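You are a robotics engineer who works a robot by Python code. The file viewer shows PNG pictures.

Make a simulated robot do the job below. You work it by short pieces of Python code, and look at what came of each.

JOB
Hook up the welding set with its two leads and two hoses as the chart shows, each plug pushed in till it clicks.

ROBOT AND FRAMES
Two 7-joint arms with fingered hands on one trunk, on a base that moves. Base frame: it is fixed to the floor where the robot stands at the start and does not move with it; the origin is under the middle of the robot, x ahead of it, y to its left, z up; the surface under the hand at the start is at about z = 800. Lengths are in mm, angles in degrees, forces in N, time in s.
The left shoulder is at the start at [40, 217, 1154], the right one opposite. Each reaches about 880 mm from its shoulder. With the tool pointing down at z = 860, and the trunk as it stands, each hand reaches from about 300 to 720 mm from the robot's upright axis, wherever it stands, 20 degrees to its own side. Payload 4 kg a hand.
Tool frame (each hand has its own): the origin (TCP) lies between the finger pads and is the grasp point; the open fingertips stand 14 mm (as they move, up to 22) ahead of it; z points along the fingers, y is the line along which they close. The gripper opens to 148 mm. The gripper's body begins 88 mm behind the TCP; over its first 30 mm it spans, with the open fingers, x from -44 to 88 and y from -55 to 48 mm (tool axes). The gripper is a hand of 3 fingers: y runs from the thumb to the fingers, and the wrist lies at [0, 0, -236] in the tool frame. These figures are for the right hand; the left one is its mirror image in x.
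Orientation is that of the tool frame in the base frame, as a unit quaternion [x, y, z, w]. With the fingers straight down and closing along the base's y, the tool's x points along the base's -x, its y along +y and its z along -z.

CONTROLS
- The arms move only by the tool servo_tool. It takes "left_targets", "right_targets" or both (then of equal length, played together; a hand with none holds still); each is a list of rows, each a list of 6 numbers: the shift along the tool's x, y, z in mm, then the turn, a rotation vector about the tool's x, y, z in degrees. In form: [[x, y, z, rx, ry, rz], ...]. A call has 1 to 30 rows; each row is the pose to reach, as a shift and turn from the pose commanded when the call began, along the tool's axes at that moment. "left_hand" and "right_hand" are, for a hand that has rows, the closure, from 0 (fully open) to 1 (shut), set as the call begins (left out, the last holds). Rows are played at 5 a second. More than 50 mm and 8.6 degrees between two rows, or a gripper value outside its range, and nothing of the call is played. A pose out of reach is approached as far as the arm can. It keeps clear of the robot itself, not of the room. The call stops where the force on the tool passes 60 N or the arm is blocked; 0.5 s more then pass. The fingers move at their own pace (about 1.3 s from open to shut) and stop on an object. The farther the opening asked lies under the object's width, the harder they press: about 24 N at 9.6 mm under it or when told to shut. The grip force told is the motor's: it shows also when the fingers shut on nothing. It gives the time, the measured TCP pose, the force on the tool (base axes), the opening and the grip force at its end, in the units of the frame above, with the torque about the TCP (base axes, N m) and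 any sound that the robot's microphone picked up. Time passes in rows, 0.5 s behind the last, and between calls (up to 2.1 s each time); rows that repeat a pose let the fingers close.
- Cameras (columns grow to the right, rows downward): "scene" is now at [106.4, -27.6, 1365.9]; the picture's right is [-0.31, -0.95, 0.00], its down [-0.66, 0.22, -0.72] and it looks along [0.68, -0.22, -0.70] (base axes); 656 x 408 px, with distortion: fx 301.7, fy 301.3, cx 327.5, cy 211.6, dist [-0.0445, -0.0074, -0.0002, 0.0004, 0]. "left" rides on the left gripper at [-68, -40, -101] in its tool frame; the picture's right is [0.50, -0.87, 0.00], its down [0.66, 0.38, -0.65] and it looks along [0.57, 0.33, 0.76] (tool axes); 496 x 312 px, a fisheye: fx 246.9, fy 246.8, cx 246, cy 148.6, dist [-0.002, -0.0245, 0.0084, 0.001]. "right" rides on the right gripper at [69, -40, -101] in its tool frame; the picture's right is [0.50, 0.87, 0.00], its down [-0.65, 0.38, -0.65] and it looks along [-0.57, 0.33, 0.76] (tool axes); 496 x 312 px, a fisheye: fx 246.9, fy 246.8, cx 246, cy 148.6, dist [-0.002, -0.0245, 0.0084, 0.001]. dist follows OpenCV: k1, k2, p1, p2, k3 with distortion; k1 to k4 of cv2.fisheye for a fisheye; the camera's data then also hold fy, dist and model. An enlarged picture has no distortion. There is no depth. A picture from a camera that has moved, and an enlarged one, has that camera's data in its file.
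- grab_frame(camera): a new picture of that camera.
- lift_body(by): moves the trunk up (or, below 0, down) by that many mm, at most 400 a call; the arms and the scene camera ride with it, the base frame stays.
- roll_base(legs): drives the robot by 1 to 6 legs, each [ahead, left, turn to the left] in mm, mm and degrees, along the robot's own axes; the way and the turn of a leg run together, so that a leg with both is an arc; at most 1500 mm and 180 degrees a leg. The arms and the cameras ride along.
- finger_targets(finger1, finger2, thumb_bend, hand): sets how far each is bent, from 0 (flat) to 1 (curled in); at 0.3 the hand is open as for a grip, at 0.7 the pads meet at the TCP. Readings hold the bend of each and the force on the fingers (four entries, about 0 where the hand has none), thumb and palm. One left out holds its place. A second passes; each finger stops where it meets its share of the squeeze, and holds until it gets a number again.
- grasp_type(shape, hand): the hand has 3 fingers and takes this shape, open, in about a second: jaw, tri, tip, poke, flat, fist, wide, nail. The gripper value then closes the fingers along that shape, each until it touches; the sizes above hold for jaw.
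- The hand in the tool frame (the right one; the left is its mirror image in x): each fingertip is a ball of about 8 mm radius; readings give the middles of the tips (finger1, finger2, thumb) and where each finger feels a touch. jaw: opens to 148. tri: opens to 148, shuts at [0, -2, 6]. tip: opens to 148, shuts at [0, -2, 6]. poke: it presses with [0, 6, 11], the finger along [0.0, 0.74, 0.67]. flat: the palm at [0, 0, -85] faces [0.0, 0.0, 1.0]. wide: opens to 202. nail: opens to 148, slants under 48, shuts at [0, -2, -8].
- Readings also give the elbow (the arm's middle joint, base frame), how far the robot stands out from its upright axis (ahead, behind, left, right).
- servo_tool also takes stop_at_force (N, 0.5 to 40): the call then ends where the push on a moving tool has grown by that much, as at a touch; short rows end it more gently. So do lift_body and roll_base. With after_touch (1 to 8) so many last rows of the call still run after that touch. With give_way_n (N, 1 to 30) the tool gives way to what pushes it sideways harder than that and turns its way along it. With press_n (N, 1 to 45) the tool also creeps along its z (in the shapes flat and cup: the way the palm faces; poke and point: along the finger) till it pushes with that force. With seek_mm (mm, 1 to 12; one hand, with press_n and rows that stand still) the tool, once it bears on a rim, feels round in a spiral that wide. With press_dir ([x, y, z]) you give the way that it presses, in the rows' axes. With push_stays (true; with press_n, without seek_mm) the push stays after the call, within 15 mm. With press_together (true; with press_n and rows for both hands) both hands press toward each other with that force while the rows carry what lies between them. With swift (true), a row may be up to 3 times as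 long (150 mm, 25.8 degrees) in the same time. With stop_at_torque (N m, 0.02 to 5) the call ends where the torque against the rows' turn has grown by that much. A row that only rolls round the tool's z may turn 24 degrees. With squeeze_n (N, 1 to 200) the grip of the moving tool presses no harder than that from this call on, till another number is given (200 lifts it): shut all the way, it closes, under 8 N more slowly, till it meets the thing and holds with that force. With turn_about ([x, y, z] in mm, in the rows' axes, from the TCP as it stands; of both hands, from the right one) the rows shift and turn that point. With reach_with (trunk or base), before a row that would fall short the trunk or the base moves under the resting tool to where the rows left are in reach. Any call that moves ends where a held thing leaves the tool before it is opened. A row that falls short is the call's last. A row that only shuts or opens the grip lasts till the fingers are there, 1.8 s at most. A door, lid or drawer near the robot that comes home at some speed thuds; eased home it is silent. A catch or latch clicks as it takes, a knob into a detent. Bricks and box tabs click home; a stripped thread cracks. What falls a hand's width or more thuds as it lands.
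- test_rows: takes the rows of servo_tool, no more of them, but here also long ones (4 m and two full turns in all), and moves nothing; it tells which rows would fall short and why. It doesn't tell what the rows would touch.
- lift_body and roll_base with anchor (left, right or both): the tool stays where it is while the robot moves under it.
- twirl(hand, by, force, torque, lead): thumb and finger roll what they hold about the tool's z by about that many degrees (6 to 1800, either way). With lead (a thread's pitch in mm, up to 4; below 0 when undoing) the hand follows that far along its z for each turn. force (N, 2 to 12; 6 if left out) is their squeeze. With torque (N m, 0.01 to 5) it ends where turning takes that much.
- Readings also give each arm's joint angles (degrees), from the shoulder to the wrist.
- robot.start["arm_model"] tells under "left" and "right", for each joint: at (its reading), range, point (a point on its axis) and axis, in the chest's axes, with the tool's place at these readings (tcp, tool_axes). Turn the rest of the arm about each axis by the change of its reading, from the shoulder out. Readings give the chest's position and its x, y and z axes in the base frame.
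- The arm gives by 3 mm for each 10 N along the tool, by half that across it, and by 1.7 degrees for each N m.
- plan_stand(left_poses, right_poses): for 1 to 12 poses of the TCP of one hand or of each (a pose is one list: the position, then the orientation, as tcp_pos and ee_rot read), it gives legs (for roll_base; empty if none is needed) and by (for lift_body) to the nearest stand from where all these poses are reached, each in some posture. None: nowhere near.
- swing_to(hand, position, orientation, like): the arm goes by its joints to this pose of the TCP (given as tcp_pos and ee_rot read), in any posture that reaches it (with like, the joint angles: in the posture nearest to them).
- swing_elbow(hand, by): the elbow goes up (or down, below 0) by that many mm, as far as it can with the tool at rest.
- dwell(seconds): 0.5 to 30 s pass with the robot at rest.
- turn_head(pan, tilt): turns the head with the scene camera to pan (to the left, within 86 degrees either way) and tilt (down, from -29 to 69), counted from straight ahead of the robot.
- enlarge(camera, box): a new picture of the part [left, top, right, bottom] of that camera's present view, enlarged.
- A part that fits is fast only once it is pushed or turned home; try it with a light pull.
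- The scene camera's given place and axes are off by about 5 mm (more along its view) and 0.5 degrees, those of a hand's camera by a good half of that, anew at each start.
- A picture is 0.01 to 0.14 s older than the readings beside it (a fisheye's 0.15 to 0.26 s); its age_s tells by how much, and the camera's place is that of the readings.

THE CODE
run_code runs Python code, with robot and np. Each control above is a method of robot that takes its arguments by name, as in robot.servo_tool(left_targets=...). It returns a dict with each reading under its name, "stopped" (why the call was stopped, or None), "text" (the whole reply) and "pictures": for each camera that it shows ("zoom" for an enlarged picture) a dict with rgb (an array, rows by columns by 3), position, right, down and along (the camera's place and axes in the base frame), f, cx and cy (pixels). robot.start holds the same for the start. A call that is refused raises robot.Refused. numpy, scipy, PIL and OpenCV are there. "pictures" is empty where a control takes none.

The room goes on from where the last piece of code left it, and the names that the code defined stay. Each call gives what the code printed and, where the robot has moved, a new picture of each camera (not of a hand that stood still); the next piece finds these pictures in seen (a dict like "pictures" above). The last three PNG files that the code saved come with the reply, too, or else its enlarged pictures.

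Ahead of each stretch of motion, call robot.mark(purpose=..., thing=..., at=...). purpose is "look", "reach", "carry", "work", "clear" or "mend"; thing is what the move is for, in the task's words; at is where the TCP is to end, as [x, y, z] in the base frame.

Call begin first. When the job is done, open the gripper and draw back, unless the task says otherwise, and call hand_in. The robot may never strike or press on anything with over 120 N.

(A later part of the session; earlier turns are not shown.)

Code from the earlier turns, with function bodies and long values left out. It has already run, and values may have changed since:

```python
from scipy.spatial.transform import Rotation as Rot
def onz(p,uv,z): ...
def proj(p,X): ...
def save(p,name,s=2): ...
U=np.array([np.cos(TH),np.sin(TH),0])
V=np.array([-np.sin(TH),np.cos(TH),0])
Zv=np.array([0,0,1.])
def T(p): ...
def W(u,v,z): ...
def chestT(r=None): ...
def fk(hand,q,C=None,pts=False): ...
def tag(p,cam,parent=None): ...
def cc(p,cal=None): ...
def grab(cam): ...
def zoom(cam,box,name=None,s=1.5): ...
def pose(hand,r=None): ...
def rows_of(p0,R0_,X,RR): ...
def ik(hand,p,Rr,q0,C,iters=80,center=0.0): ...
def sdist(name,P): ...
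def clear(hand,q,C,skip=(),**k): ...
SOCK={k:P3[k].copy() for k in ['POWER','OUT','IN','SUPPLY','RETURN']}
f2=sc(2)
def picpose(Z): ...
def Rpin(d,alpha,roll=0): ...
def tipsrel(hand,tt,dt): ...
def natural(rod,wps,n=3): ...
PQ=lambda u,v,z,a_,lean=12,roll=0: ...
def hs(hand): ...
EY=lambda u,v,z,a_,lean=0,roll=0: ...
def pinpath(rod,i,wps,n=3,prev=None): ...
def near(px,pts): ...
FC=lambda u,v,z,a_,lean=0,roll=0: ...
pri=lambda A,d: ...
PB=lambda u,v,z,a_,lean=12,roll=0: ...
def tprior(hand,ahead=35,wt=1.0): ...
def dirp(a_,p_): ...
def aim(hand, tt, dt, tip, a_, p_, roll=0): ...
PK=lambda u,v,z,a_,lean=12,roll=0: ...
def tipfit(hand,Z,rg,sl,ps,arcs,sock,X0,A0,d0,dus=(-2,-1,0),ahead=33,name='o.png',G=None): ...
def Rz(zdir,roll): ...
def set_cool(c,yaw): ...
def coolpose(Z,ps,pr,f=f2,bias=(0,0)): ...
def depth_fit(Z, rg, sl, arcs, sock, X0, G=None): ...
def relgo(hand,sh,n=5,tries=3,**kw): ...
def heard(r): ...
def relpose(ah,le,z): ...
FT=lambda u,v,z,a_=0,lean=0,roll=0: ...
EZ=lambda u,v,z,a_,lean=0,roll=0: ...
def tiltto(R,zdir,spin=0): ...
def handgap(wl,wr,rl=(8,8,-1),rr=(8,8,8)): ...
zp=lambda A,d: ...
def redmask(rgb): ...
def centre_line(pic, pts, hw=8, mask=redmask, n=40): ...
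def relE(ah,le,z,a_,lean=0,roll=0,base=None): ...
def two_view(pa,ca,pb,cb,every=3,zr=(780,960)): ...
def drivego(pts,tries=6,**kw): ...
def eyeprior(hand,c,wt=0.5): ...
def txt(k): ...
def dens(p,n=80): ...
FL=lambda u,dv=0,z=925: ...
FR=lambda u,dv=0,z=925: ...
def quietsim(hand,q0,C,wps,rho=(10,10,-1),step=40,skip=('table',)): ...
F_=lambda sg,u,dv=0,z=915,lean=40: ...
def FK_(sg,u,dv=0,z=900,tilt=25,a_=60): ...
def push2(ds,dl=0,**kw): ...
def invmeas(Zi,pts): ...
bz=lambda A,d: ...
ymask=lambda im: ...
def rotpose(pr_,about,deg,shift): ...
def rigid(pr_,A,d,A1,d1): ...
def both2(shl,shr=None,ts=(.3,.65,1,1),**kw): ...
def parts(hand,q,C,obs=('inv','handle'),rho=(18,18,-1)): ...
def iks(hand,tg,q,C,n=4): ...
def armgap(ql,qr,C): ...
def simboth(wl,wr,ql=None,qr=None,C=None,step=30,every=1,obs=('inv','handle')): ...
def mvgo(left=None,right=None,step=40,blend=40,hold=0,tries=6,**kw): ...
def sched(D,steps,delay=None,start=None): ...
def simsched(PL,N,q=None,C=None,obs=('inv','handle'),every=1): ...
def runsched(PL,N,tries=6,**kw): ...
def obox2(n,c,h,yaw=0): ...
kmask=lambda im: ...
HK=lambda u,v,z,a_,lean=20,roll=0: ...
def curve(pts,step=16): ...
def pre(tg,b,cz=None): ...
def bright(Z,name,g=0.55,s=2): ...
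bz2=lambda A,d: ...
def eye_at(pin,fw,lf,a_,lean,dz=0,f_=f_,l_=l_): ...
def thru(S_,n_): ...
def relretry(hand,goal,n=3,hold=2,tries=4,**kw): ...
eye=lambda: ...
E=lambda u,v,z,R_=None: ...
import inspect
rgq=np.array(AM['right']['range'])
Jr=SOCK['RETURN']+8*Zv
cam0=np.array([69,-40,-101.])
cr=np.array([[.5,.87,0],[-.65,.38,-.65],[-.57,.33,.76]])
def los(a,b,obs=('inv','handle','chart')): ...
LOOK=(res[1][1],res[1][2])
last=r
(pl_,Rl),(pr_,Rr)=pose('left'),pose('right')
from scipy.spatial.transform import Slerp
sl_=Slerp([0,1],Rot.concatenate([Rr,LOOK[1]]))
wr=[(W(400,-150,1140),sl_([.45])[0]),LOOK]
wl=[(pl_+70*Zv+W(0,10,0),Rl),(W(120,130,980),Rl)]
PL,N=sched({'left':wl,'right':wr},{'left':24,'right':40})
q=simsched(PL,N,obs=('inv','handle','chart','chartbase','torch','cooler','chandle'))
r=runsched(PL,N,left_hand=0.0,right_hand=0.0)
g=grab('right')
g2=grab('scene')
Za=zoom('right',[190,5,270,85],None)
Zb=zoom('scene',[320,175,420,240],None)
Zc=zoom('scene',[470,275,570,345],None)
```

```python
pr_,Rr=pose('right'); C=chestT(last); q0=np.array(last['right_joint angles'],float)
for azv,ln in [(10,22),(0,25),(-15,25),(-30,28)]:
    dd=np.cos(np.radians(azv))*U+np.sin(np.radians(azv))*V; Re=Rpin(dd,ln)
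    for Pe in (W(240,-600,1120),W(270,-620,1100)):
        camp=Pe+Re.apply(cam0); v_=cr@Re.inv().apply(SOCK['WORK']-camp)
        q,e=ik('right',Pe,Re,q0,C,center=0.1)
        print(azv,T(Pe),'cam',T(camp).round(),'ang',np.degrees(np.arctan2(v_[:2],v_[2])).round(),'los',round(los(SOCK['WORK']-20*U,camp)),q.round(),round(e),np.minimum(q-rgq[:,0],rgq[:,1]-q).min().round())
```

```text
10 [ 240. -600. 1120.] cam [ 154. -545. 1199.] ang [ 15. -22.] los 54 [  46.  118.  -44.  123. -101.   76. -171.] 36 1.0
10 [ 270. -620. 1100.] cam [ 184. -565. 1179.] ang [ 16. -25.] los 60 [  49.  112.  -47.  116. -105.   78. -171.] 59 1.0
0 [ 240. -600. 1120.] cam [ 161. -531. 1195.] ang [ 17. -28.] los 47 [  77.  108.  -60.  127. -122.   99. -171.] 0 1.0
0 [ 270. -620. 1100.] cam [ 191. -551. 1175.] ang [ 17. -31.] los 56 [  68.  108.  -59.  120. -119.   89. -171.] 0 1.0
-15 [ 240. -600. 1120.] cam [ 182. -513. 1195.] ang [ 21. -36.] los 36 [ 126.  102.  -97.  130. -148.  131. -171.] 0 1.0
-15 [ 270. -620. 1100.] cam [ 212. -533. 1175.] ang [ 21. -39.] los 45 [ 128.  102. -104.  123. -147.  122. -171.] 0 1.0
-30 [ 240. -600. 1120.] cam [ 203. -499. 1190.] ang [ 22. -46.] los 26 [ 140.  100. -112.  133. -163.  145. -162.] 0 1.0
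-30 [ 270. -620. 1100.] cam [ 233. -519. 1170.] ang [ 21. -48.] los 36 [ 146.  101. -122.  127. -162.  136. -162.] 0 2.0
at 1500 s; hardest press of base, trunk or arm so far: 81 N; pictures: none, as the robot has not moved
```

```python
rng=np.random.default_rng(2); res=[]; Jw=SOCK['WORK']-5*U+8*Zv
for it in range(2500):
    Pe=W(rng.uniform(230,430),rng.uniform(-680,-480),rng.uniform(1130,1300)); azv=rng.uniform(-45,20); dd=np.cos(np.radians(azv))*U+np.sin(np.radians(azv))*V; Re=Rpin(dd,rng.uniform(5,55),rng.uniform(-25,25))
    camp=Pe+Re.apply(cam0); v_=cr@Re.inv().apply(Jw-camp); hx,hy=np.degrees(np.arctan2(v_[:2],v_[2]))
    if abs(hx)>24 or not -28<hy<6 or los(Jw,camp)<12: continue
    q=q0.copy(); sl_=Slerp([0,1],Rot.concatenate([Rr,Re])); mg=99
    for t in (.25,.5,.75,1):
        q,e=ik('right',pr_+(Pe-pr_)*t,sl_([t])[0],q,C,center=0.1); mg=min(mg,np.minimum(q-rgq[:,0],rgq[:,1]-q).min())
        if e>1: mg=-1
    if mg<10: continue
    cl=clear('right',q,C,skip=('table',),rho=(40,40,40))[0]
    if cl[0]<110: continue
    res.append((np.linalg.norm(Pe-pr_)+2*np.degrees((Re*Rr.inv()).magnitude()),Pe,Re,q,mg,cl,hx,hy))
res.sort(key=lambda x:T(x[1])[0]); print(len(res))
for x in res[:12]: print(round(x[0]),T(x[1]),'z',T(x[2].apply([0,0,1])*10),'y',T(x[2].apply([0,1,0])*10),x[3].round(),round(x[4]),x[5],round(x[6]),round(x[7]))
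```

```text
43
436 [ 232.2 -532.2 1201.9] z [ 4.   0.6 -9.1] y [ 7.8 -5.4  3.1] [ 158.   92. -114.  126. -137.  142. -149.] 12 (159, 'inv', 'finger') 11 -27
458 [ 240.8 -529.  1204.8] z [ 5.1  2.6 -8.2] y [ 8.4 -3.5  4.1] [ 150.  100. -102.  126. -126.  125. -159.] 13 (160, 'inv', 'finger') 0 -17
427 [ 244.1 -503.  1243. ] z [ 2.4  1.5 -9.6] y [ 8.7 -4.7  1.5] [ 159.   81. -118.  112. -122.  137. -151.] 11 (182, 'handle', 'finger') 14 -19
463 [ 249.3 -571.1 1150.3] z [ 4.5  1.5 -8.8] y [ 8.  -5.1  3.2] [ 145.  104. -106.  124. -135.  128. -157.] 15 (120, 'inv', 'finger') 10 -26
431 [ 271.  -505.6 1257.1] z [ 5.9  3.  -7.5] y [ 8.  -2.8  5.2] [ 153.   93. -103.  122. -121.  117. -157.] 15 (185, 'inv', 'finger') -12 -16
415 [ 286.7 -506.8 1180.4] z [ 3.   2.5 -9.2] y [ 9.2 -3.2  2.2] [ 144.   88. -113.  113. -117.  117. -156.] 16 (118, 'inv', 'finger') 7 -13
452 [ 290.2 -551.  1205.7] z [ 7.8  1.6 -6.1] y [ 6.2 -3.6  7. ] [ 147.  107. -104.  133. -136.  105. -153.] 11 (128, 'inv', 'finger') -21 -26
438 [ 292.2 -564.  1235.2] z [ 6.8  1.4 -7.2] y [ 7.  -4.3  5.7] [ 153.   99. -105.  123. -135.  119. -157.] 15 (162, 'inv', 'finger') -15 -27
435 [ 298.7 -533.5 1188.5] z [ 6.7  2.1 -7.1] y [ 7.4 -2.7  6.2] [ 145.  102. -107.  128. -130.  104. -156.] 16 (110, 'inv', 'finger') -14 -22
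395 [ 303.3 -483.4 1288. ] z [ 5.6  2.4 -7.9] y [ 8.3 -2.2  5.2] [ 155.   82. -110.  114. -120.  115. -158.] 14 (192, 'handle', 'finger') -15 -18
368 [ 305.8 -485.2 1296.5] z [ 3.3  1.8 -9.3] y [ 8.7 -4.4  2.2] [ 155.   71. -117.   99. -116.  126. -153.] 15 (204, 'handle', 'finger') 1 -17
401 [ 313.9 -521.6 1196.6] z [ 3.6  0.5 -9.3] y [ 9.  -2.7  3.4] [ 151.   81. -121.  111. -126.  120. -159.] 13 (123, 'inv', 'finger') 2 -24
at 1500 s; hardest press of base, trunk or arm so far: 81 N; pictures: none, as the robot has not moved
```

```python
Pe,Re=res[1][1],res[1][2]; sl_=Slerp([0,1],Rot.concatenate([Rr,Re]))
wr=[((pr_+Pe)/2+25*Zv,sl_([.5])[0]),(Pe,Re)]
PL,N=sched({'right':wr},{'right':42}); q=simsched(PL,N,obs=('inv','handle','chart','cooler','chandle'))
M,Pj=fk('right',q['right'],C,True); print('elbow',T(Pj[3]))
for i in range(0,N):
    print(i, min(sdist(o,np.array([T(PL['right'][0][i]+PL['right'][1][i].apply(p)) for p in [(79,49,14),(-79,49,14),(0,-90,14),(0,49,14)]])).min() for o in ('inv','handle','chart')).round(),end='; ')
print(robot.test_rows(right_targets=rows_of(pr_,Rr,PL['right'][0],PL['right'][1]))['text'])
```

```text
0 [array([ 551., -294., 1251.])] err [0] mg [21, 37] gap (419, 'upper', 'upper') L {} R {}
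1 [array([ 520., -318., 1251.])] err [0] mg [21, 37] gap (431, 'upper', 'upper') L {} R {}
2 [array([ 489., -341., 1252.])] err [0] mg [21, 36] gap (440, 'upper', 'upper') L {} R {}
3 [array([ 458., -364., 1252.])] err [0] mg [21, 36] gap (447, 'upper', 'upper') L {} R {}
4 [array([ 428., -388., 1252.])] err [0] mg [21, 36] gap (454, 'upper', 'upper') L {} R {}
5 [array([ 397., -411., 1249.])] err [0] mg [21, 33] gap (459, 'upper', 'upper') L {} R {}
6 [array([ 367., -434., 1242.])] err [0] mg [21, 29] gap (464, 'upper', 'upper') L {} R {}
7 [array([ 337., -456., 1233.])] err [0] mg [21, 26] gap (468, 'upper', 'upper') L {} R {}
8 [array([ 307., -479., 1224.])] err [0] mg [21, 23] gap (470, 'upper', 'upper') L {} R {}
9 [array([ 277., -502., 1215.])] err [0] mg [21, 21] gap (472, 'upper', 'upper') L {} R {}
10 [array([ 253., -520., 1208.])] err [0] mg [21, 17] gap (472, 'upper', 'upper') L {} R {}
11 [array([ 241., -529., 1205.])] err [0] mg [21, 13] gap (472, 'upper', 'upper') L {} R {}
elbow [ -15.8 -738.5 1203.6]
0 126.0; 1 126.0; 2 128.0; 3 126.0; 4 114.0; 5 111.0; 6 119.0; 7 135.0; 8 146.0; 9 156.0; 10 167.0; 11 171.0; every row is in reach
right fingertips at the last pose, as now bent (base frame): [[135.0, -545.0, 1246.0], [71.0, -659.0, 1190.0], [18.0, -529.0, 1166.0]]
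at 1500 s; hardest press of base, trunk or arm so far: 81 N; pictures: scene
```

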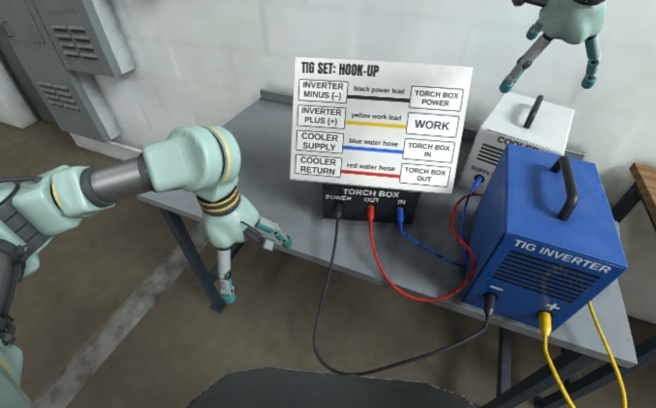

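```python
robot.mark(purpose='clear',thing='welding set',at=[float(x) for x in Pe])
r=runsched(PL,N); print(r.get('heard'))
g=grab('right'); save(g,'r.png',2); c=proj(g,SOCK['WORK'])[0]; print(c)
Za=zoom('right',[c[0]-45,max(0,c[1]-45),c[0]+45,max(0,c[1]-45)+90],None); bright(Za,'za.png',0.7)
g2=grab('scene'); save(g2,'s.png',2)
```

```text
t 1503.8 stopped: None | base [-229. -198.] 18.8 | L [119.5 130.3 982.5] F [-0.5 -0.6 -0.7] | R [ 240.1 -530.8 1201.3] F [ 0.1  0.7 -0.1]
right at [ 240.1 -530.8 1201.3] err [-0.7 -1.7 -3.5] deg 0.5 q [147.6, 100.5, -99.8, 126.8, -125.5, 124.9, -158.0]
None
[248.1  71.6]
at 1504 s; hardest press of base, trunk or arm so far: 81 N; pictures: scene, right, r.png, za.png, s.png
```

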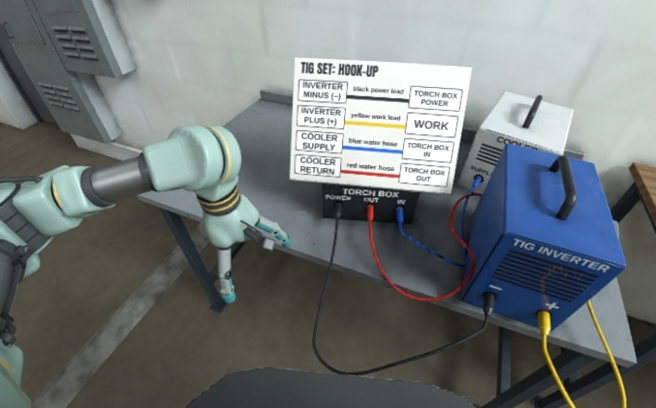

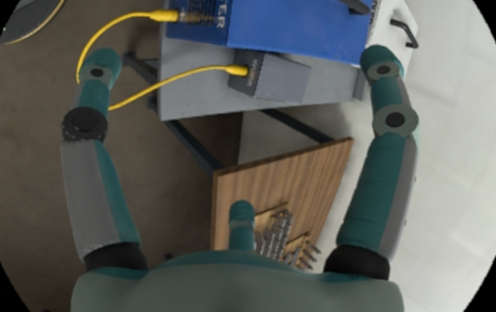

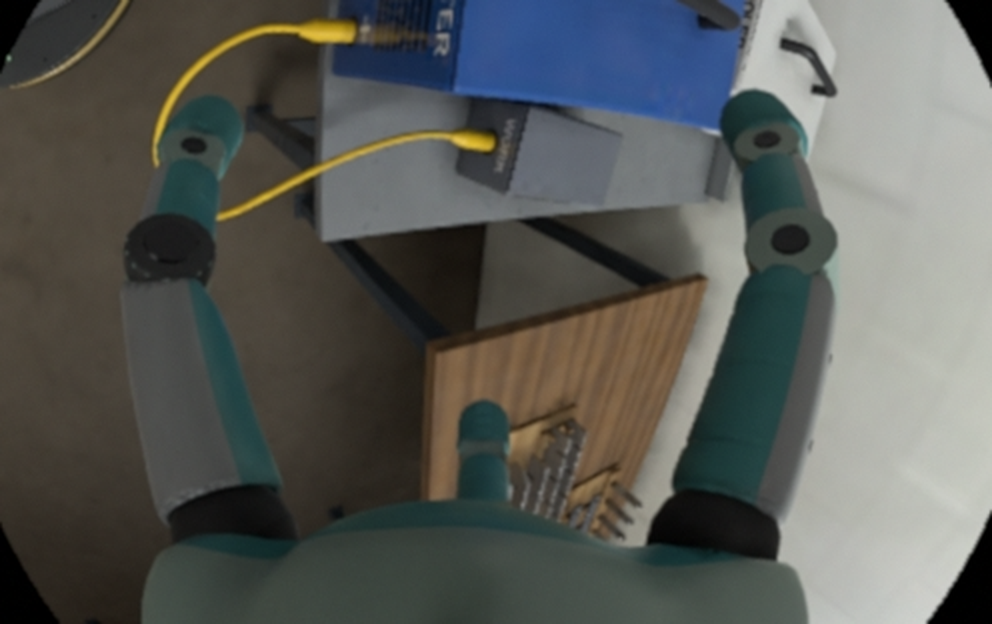

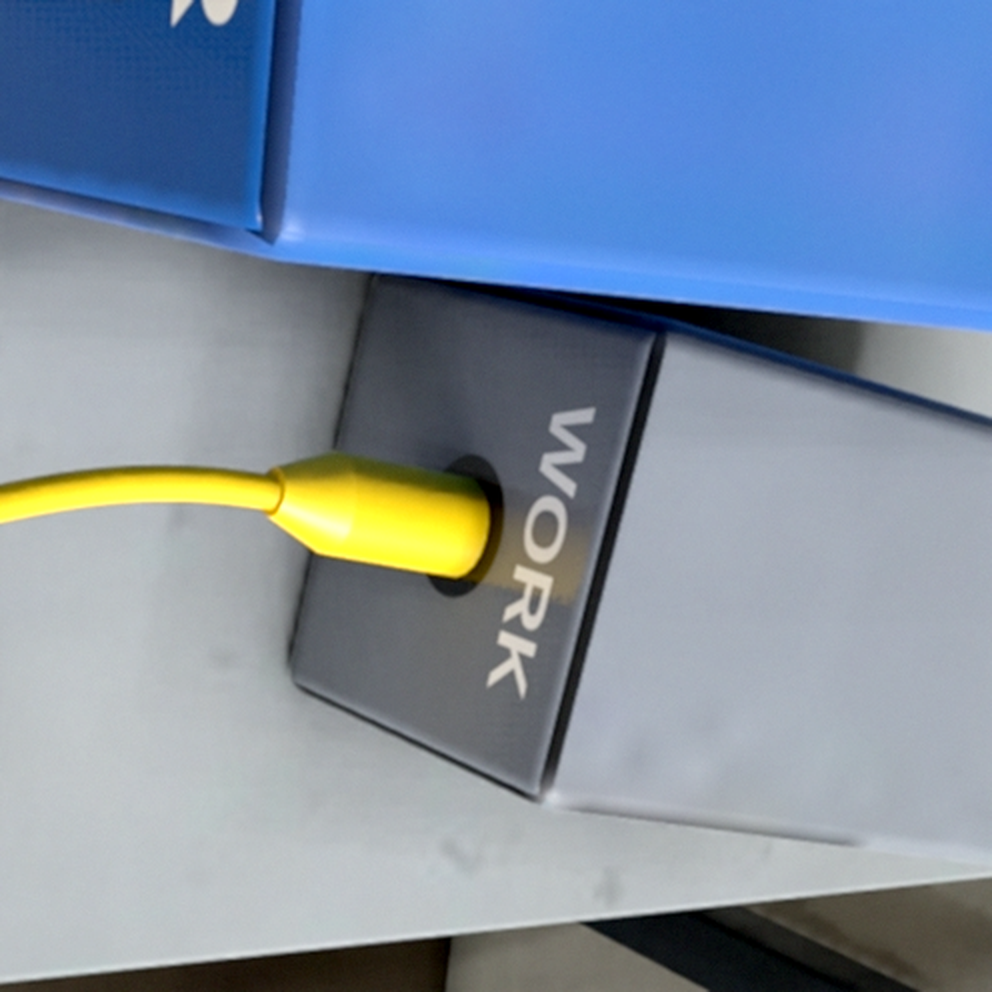

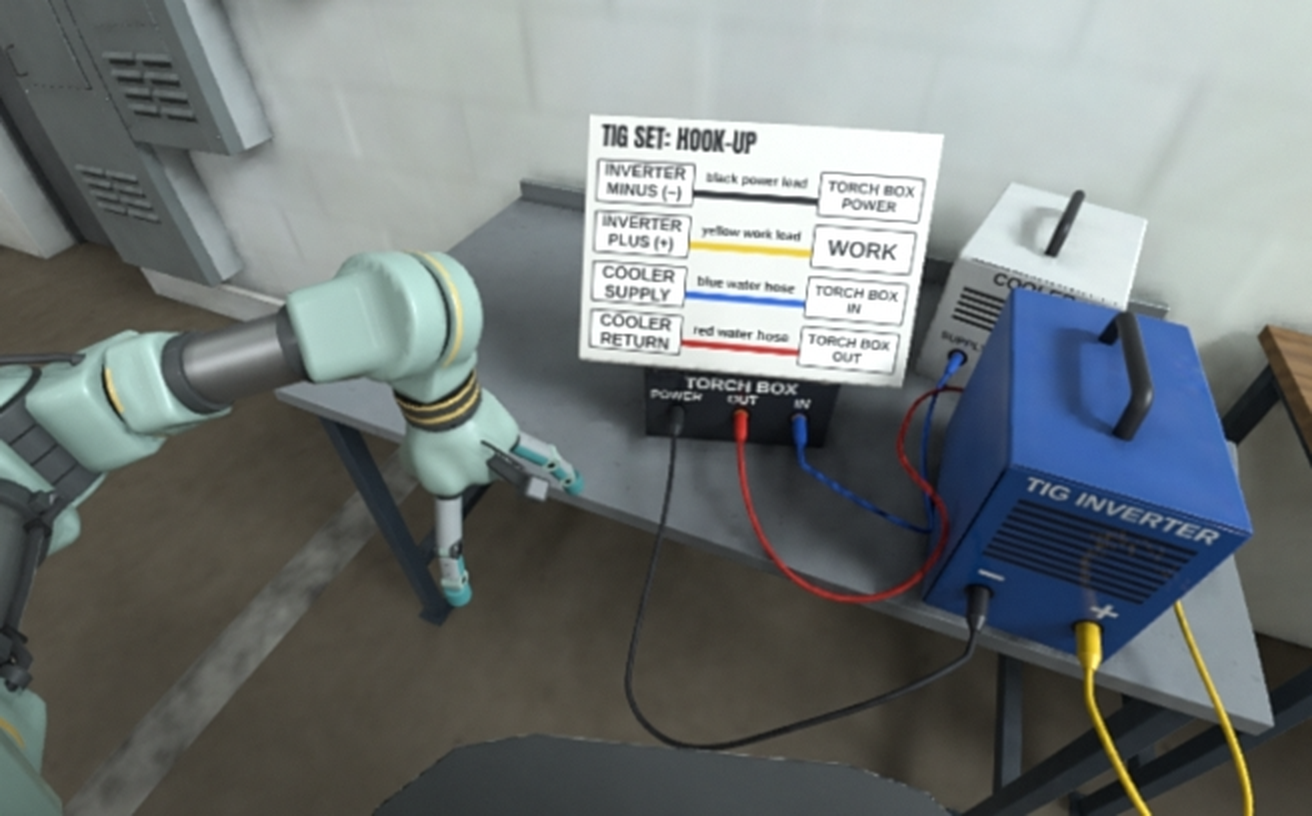

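```python
from PIL import Image,ImageDraw
Zs=zoom('scene',[320,150,600,350],None); im=Image.fromarray(Zs['rgb']).resize((Zs['rgb'].shape[1]*2,Zs['rgb'].shape[0]*2),Image.LANCZOS); dr=ImageDraw.Draw(im)
for k in ('POWER','OUT','IN','SUPPLY','MINUS','PLUS'):
    c=(proj(Zs,SOCK[k])[0]+.5)*2-.5; dr.ellipse([c[0]-4,c[1]-4,c[0]+4,c[1]+4],outline=(0,255,0)); print(k,c)
for p_ in [(313,-297,1051),(313,-495,1051),(629,-297,1051),(313,-297,801.5)]:
    c=(proj(Zs,W(*p_))[0]+.5)*2-.5; dr.ellipse([c[0]-4,c[1]-4,c[0]+4,c[1]+4],outline=(255,255,0))
im.save('o.png')
```

```text
POWER [141.3 225.1]
OUT [266.7 231.7]
IN [380.  237.7]
SUPPLY [772.9 138.4]
MINUS [735.3 572.9]
PLUS [959.  649.1]
at 1504 s; hardest press of base, trunk or arm so far: 81 N; pictures: o.png
```

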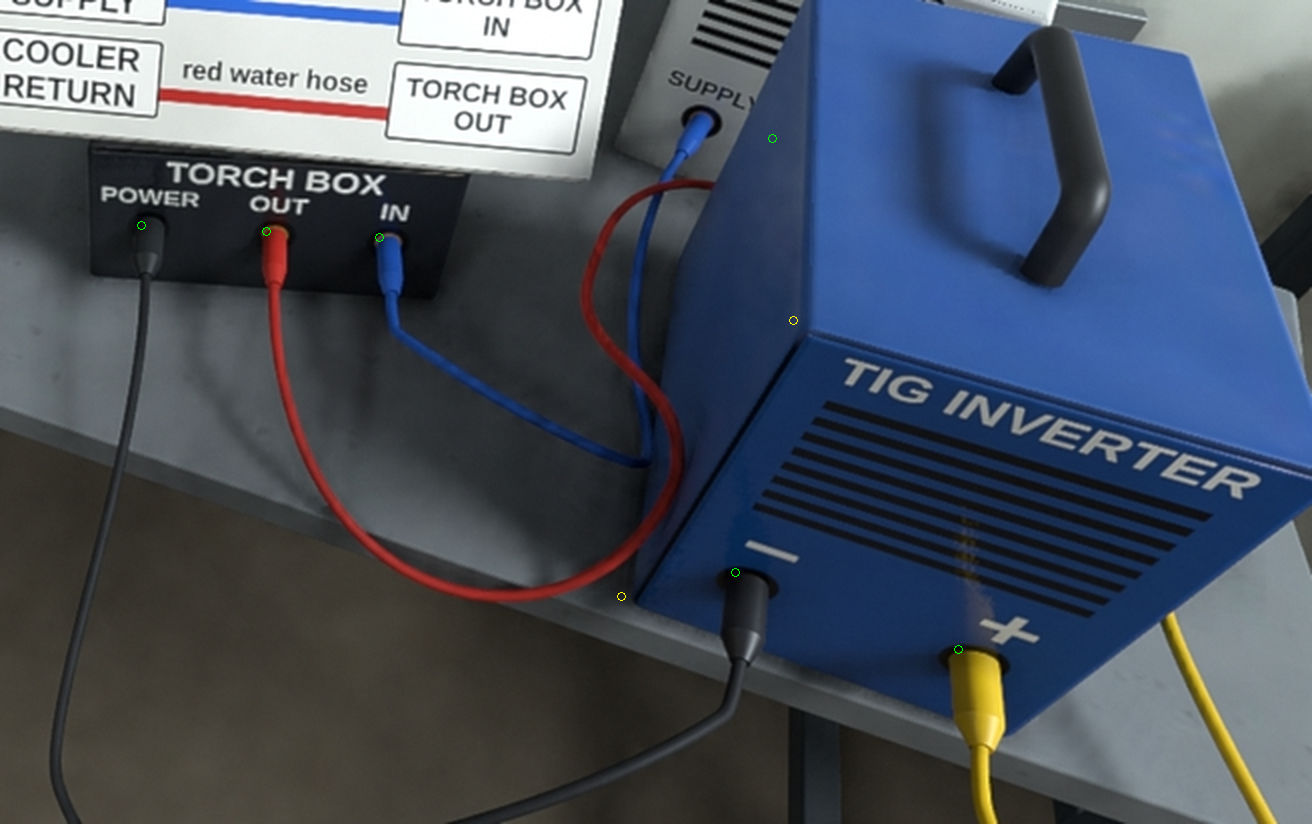

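```python
print([k for k in robot.start.keys()])
S0=robot.start['pictures']['scene']; save(S0['rgb'],'s0.png',2)
Zk=zoom('scene',[455,80,595,200],None); save(Zk,'zk.png',2)
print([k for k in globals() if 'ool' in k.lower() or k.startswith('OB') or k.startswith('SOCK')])
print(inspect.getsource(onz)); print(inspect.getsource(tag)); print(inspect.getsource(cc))
```

```text
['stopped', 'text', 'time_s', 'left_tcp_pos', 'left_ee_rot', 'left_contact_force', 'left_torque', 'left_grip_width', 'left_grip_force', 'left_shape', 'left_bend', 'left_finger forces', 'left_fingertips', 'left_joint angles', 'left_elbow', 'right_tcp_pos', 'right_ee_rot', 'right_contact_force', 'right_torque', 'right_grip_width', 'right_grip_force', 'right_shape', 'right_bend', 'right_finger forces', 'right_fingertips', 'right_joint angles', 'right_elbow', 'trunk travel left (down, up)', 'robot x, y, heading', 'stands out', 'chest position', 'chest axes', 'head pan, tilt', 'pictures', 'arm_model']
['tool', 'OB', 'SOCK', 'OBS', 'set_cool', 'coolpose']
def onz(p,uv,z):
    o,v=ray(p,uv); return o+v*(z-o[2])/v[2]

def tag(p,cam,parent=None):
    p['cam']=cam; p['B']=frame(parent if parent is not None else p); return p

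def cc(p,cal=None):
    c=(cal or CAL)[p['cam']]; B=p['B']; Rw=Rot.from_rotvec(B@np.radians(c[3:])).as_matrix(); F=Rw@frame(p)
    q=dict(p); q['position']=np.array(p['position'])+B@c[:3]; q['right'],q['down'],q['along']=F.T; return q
at 1504 s; hardest press of base, trunk or arm so far: 81 N; pictures: s0.png, zk.png
```

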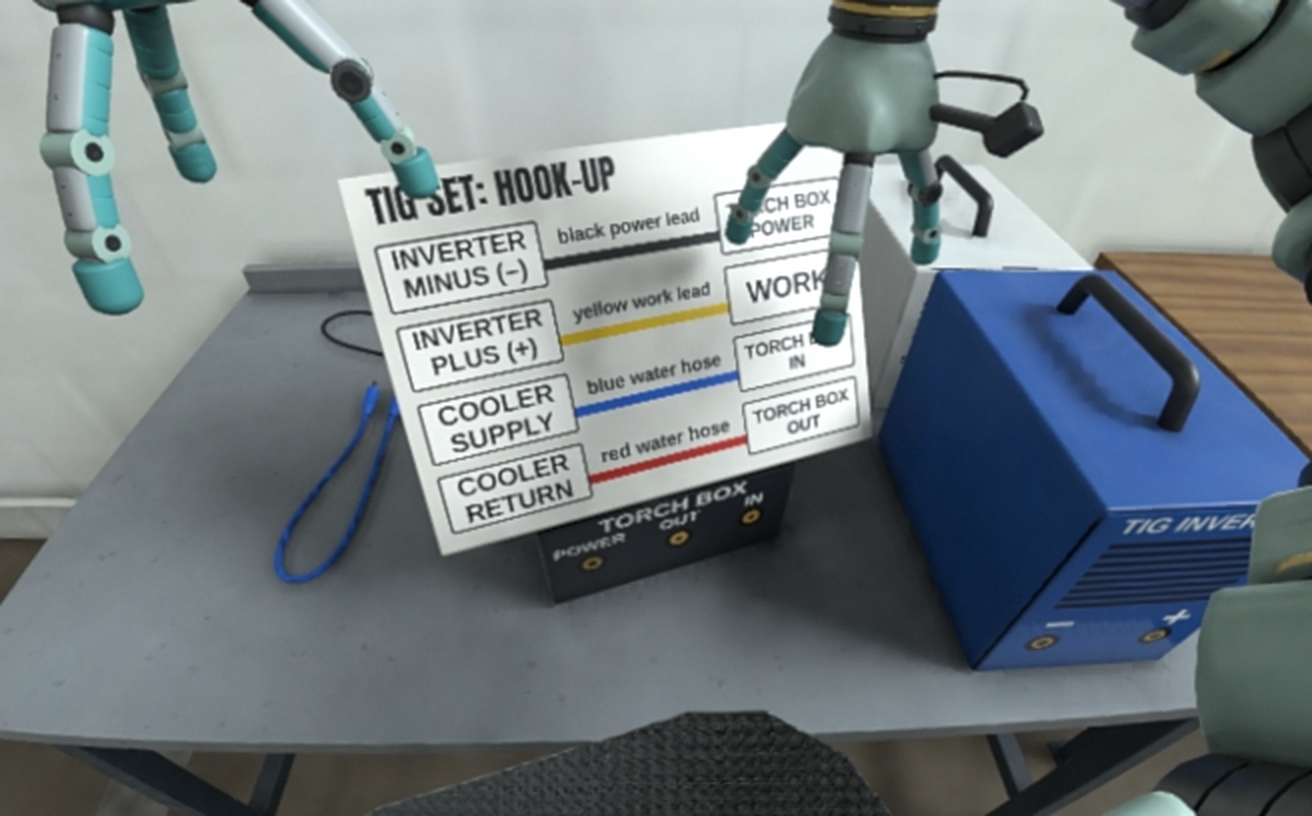

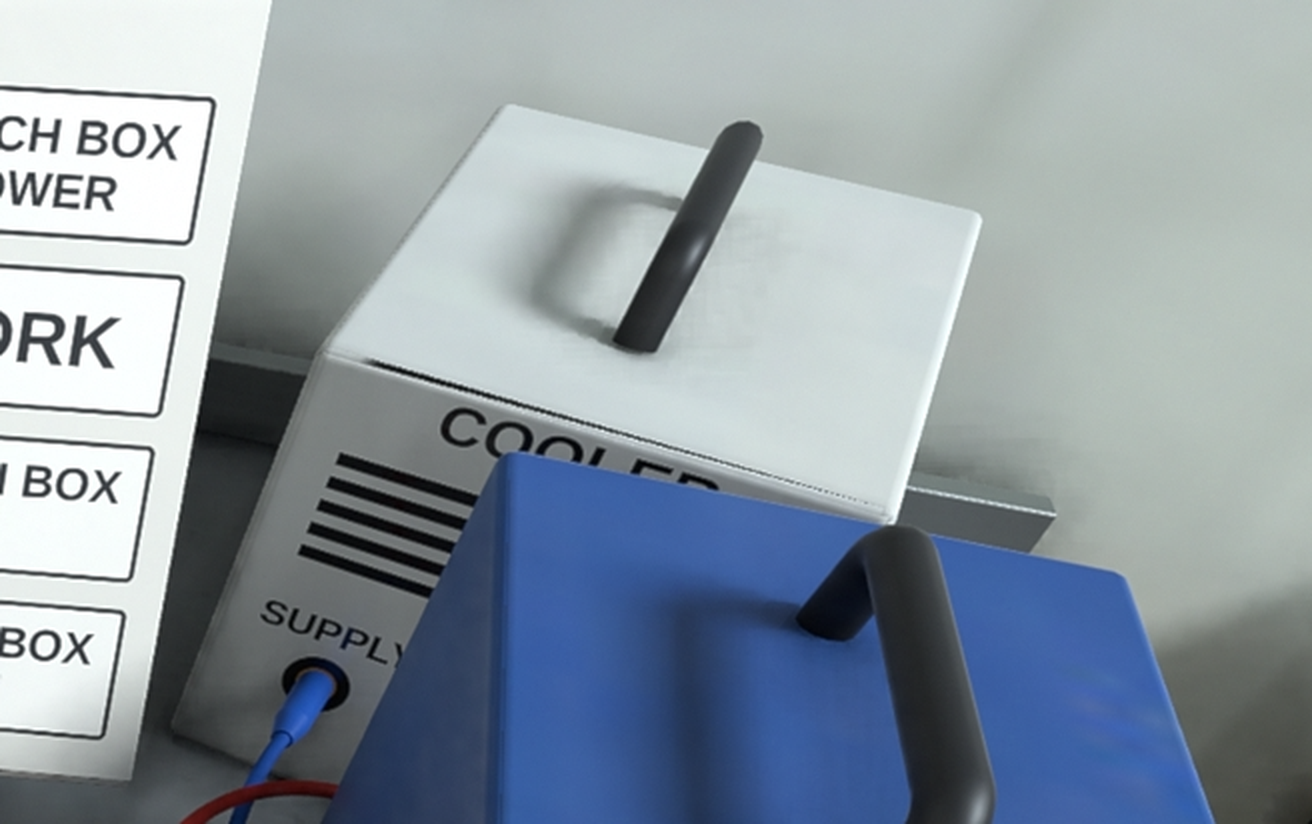

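```python
S0t=tag(dict(S0),'scene'); Sn=grab('scene')
def P0(u,v,z): return T(onz(S0t,f2(u,v),z))
def Pk(u,v,z): return T(onz(Zk,f2(u,v),z))
def Ps(u,v,z): return T(onz(Zs,f2(u,v),z))
def Pn(u,v,z): return T(onz(Sn,f2(u,v),z))
print('start cooler FL',P0(916,269,1020),'FR',P0(1096,270,1020),'BR',P0(986,167,1020),'handle foot',P0(980,233,1020))
print('now   cooler FL',Pk(320,350,1020),'FR',Pk(893,520,1020),'BR',Pk(982,214,1020),'BL',Pk(505,103,1020),'handle foot',Pk(636,343,1020))
print('start inv FL',P0(1107,510,1051),'BL',P0(941,269,1051),'BR',P0(1112,270,1051),'minus',P0(1043,642,861),'plus',P0(1154,636,861))
print('now   inv FL',Ps(811,335,1051),'BL',Pk(505,452,1051),'BR',Pk(1124,573,1051),'minus',Ps(749,585,861),'plus',Ps(974,663,861))
print('start torch',P0(592,564,861),P0(679,538,861),P0(751,517,861),'chart',P0(443,554,935),P0(873,440,935),'rail',P0(245,266,845))
print('now   torch',Ps(151,228,861),Ps(277,236,861),Ps(390,243,861),'chart',Pn(580,358,935),Ps(589,179,935),'rail',Pn(520,178,845))
```

```text
start cooler FL [ 715.1 -297.  1020. ] FR [ 717.2 -513.8 1020. ] BR [1024.5 -510.  1020. ] handle foot [ 805.2 -409.3 1020. ]
now   cooler FL [ 732.9 -240.3 1020. ] FR [ 685.4 -450.2 1020. ] BR [ 993.6 -518.3 1020. ] BL [1039.6 -309.4 1020. ] handle foot [ 793.9 -364.4 1020. ]
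start inv FL [ 347.4 -299.6 1051. ] BL [ 661.1 -296.5 1051. ] BR [ 663.4 -485.9 1051. ] minus [ 345.6 -343.   861. ] plus [ 346.5 -451.2  861. ]
now   inv FL [ 306.7 -304.4 1051. ] BL [ 618.7 -302.5 1051. ] BR [ 621.3 -497.5 1051. ] minus [ 307.7 -347.3  861. ] plus [ 307.1 -456.7  861. ]
start torch [434.3  63.5 861. ] [463.9 -22.1 861. ] [489.2 -97.8 861. ] chart [397.1 181.7 935. ] [ 527.4 -217.2  935. ] rail [1052.4  718.2  845. ]
now   torch [436.3  59.6 861. ] [464.9 -25.8 861. ] [ 490.3 -101.3  861. ] chart [408.5 190.7 935. ] [ 522.7 -212.8  935. ] rail [1050.6  720.3  845. ]
at 1504 s; hardest press of base, trunk or arm so far: 81 N; pictures: none, as the robot has not moved
```

Request:
hand_in()

```text
Handed in.
```

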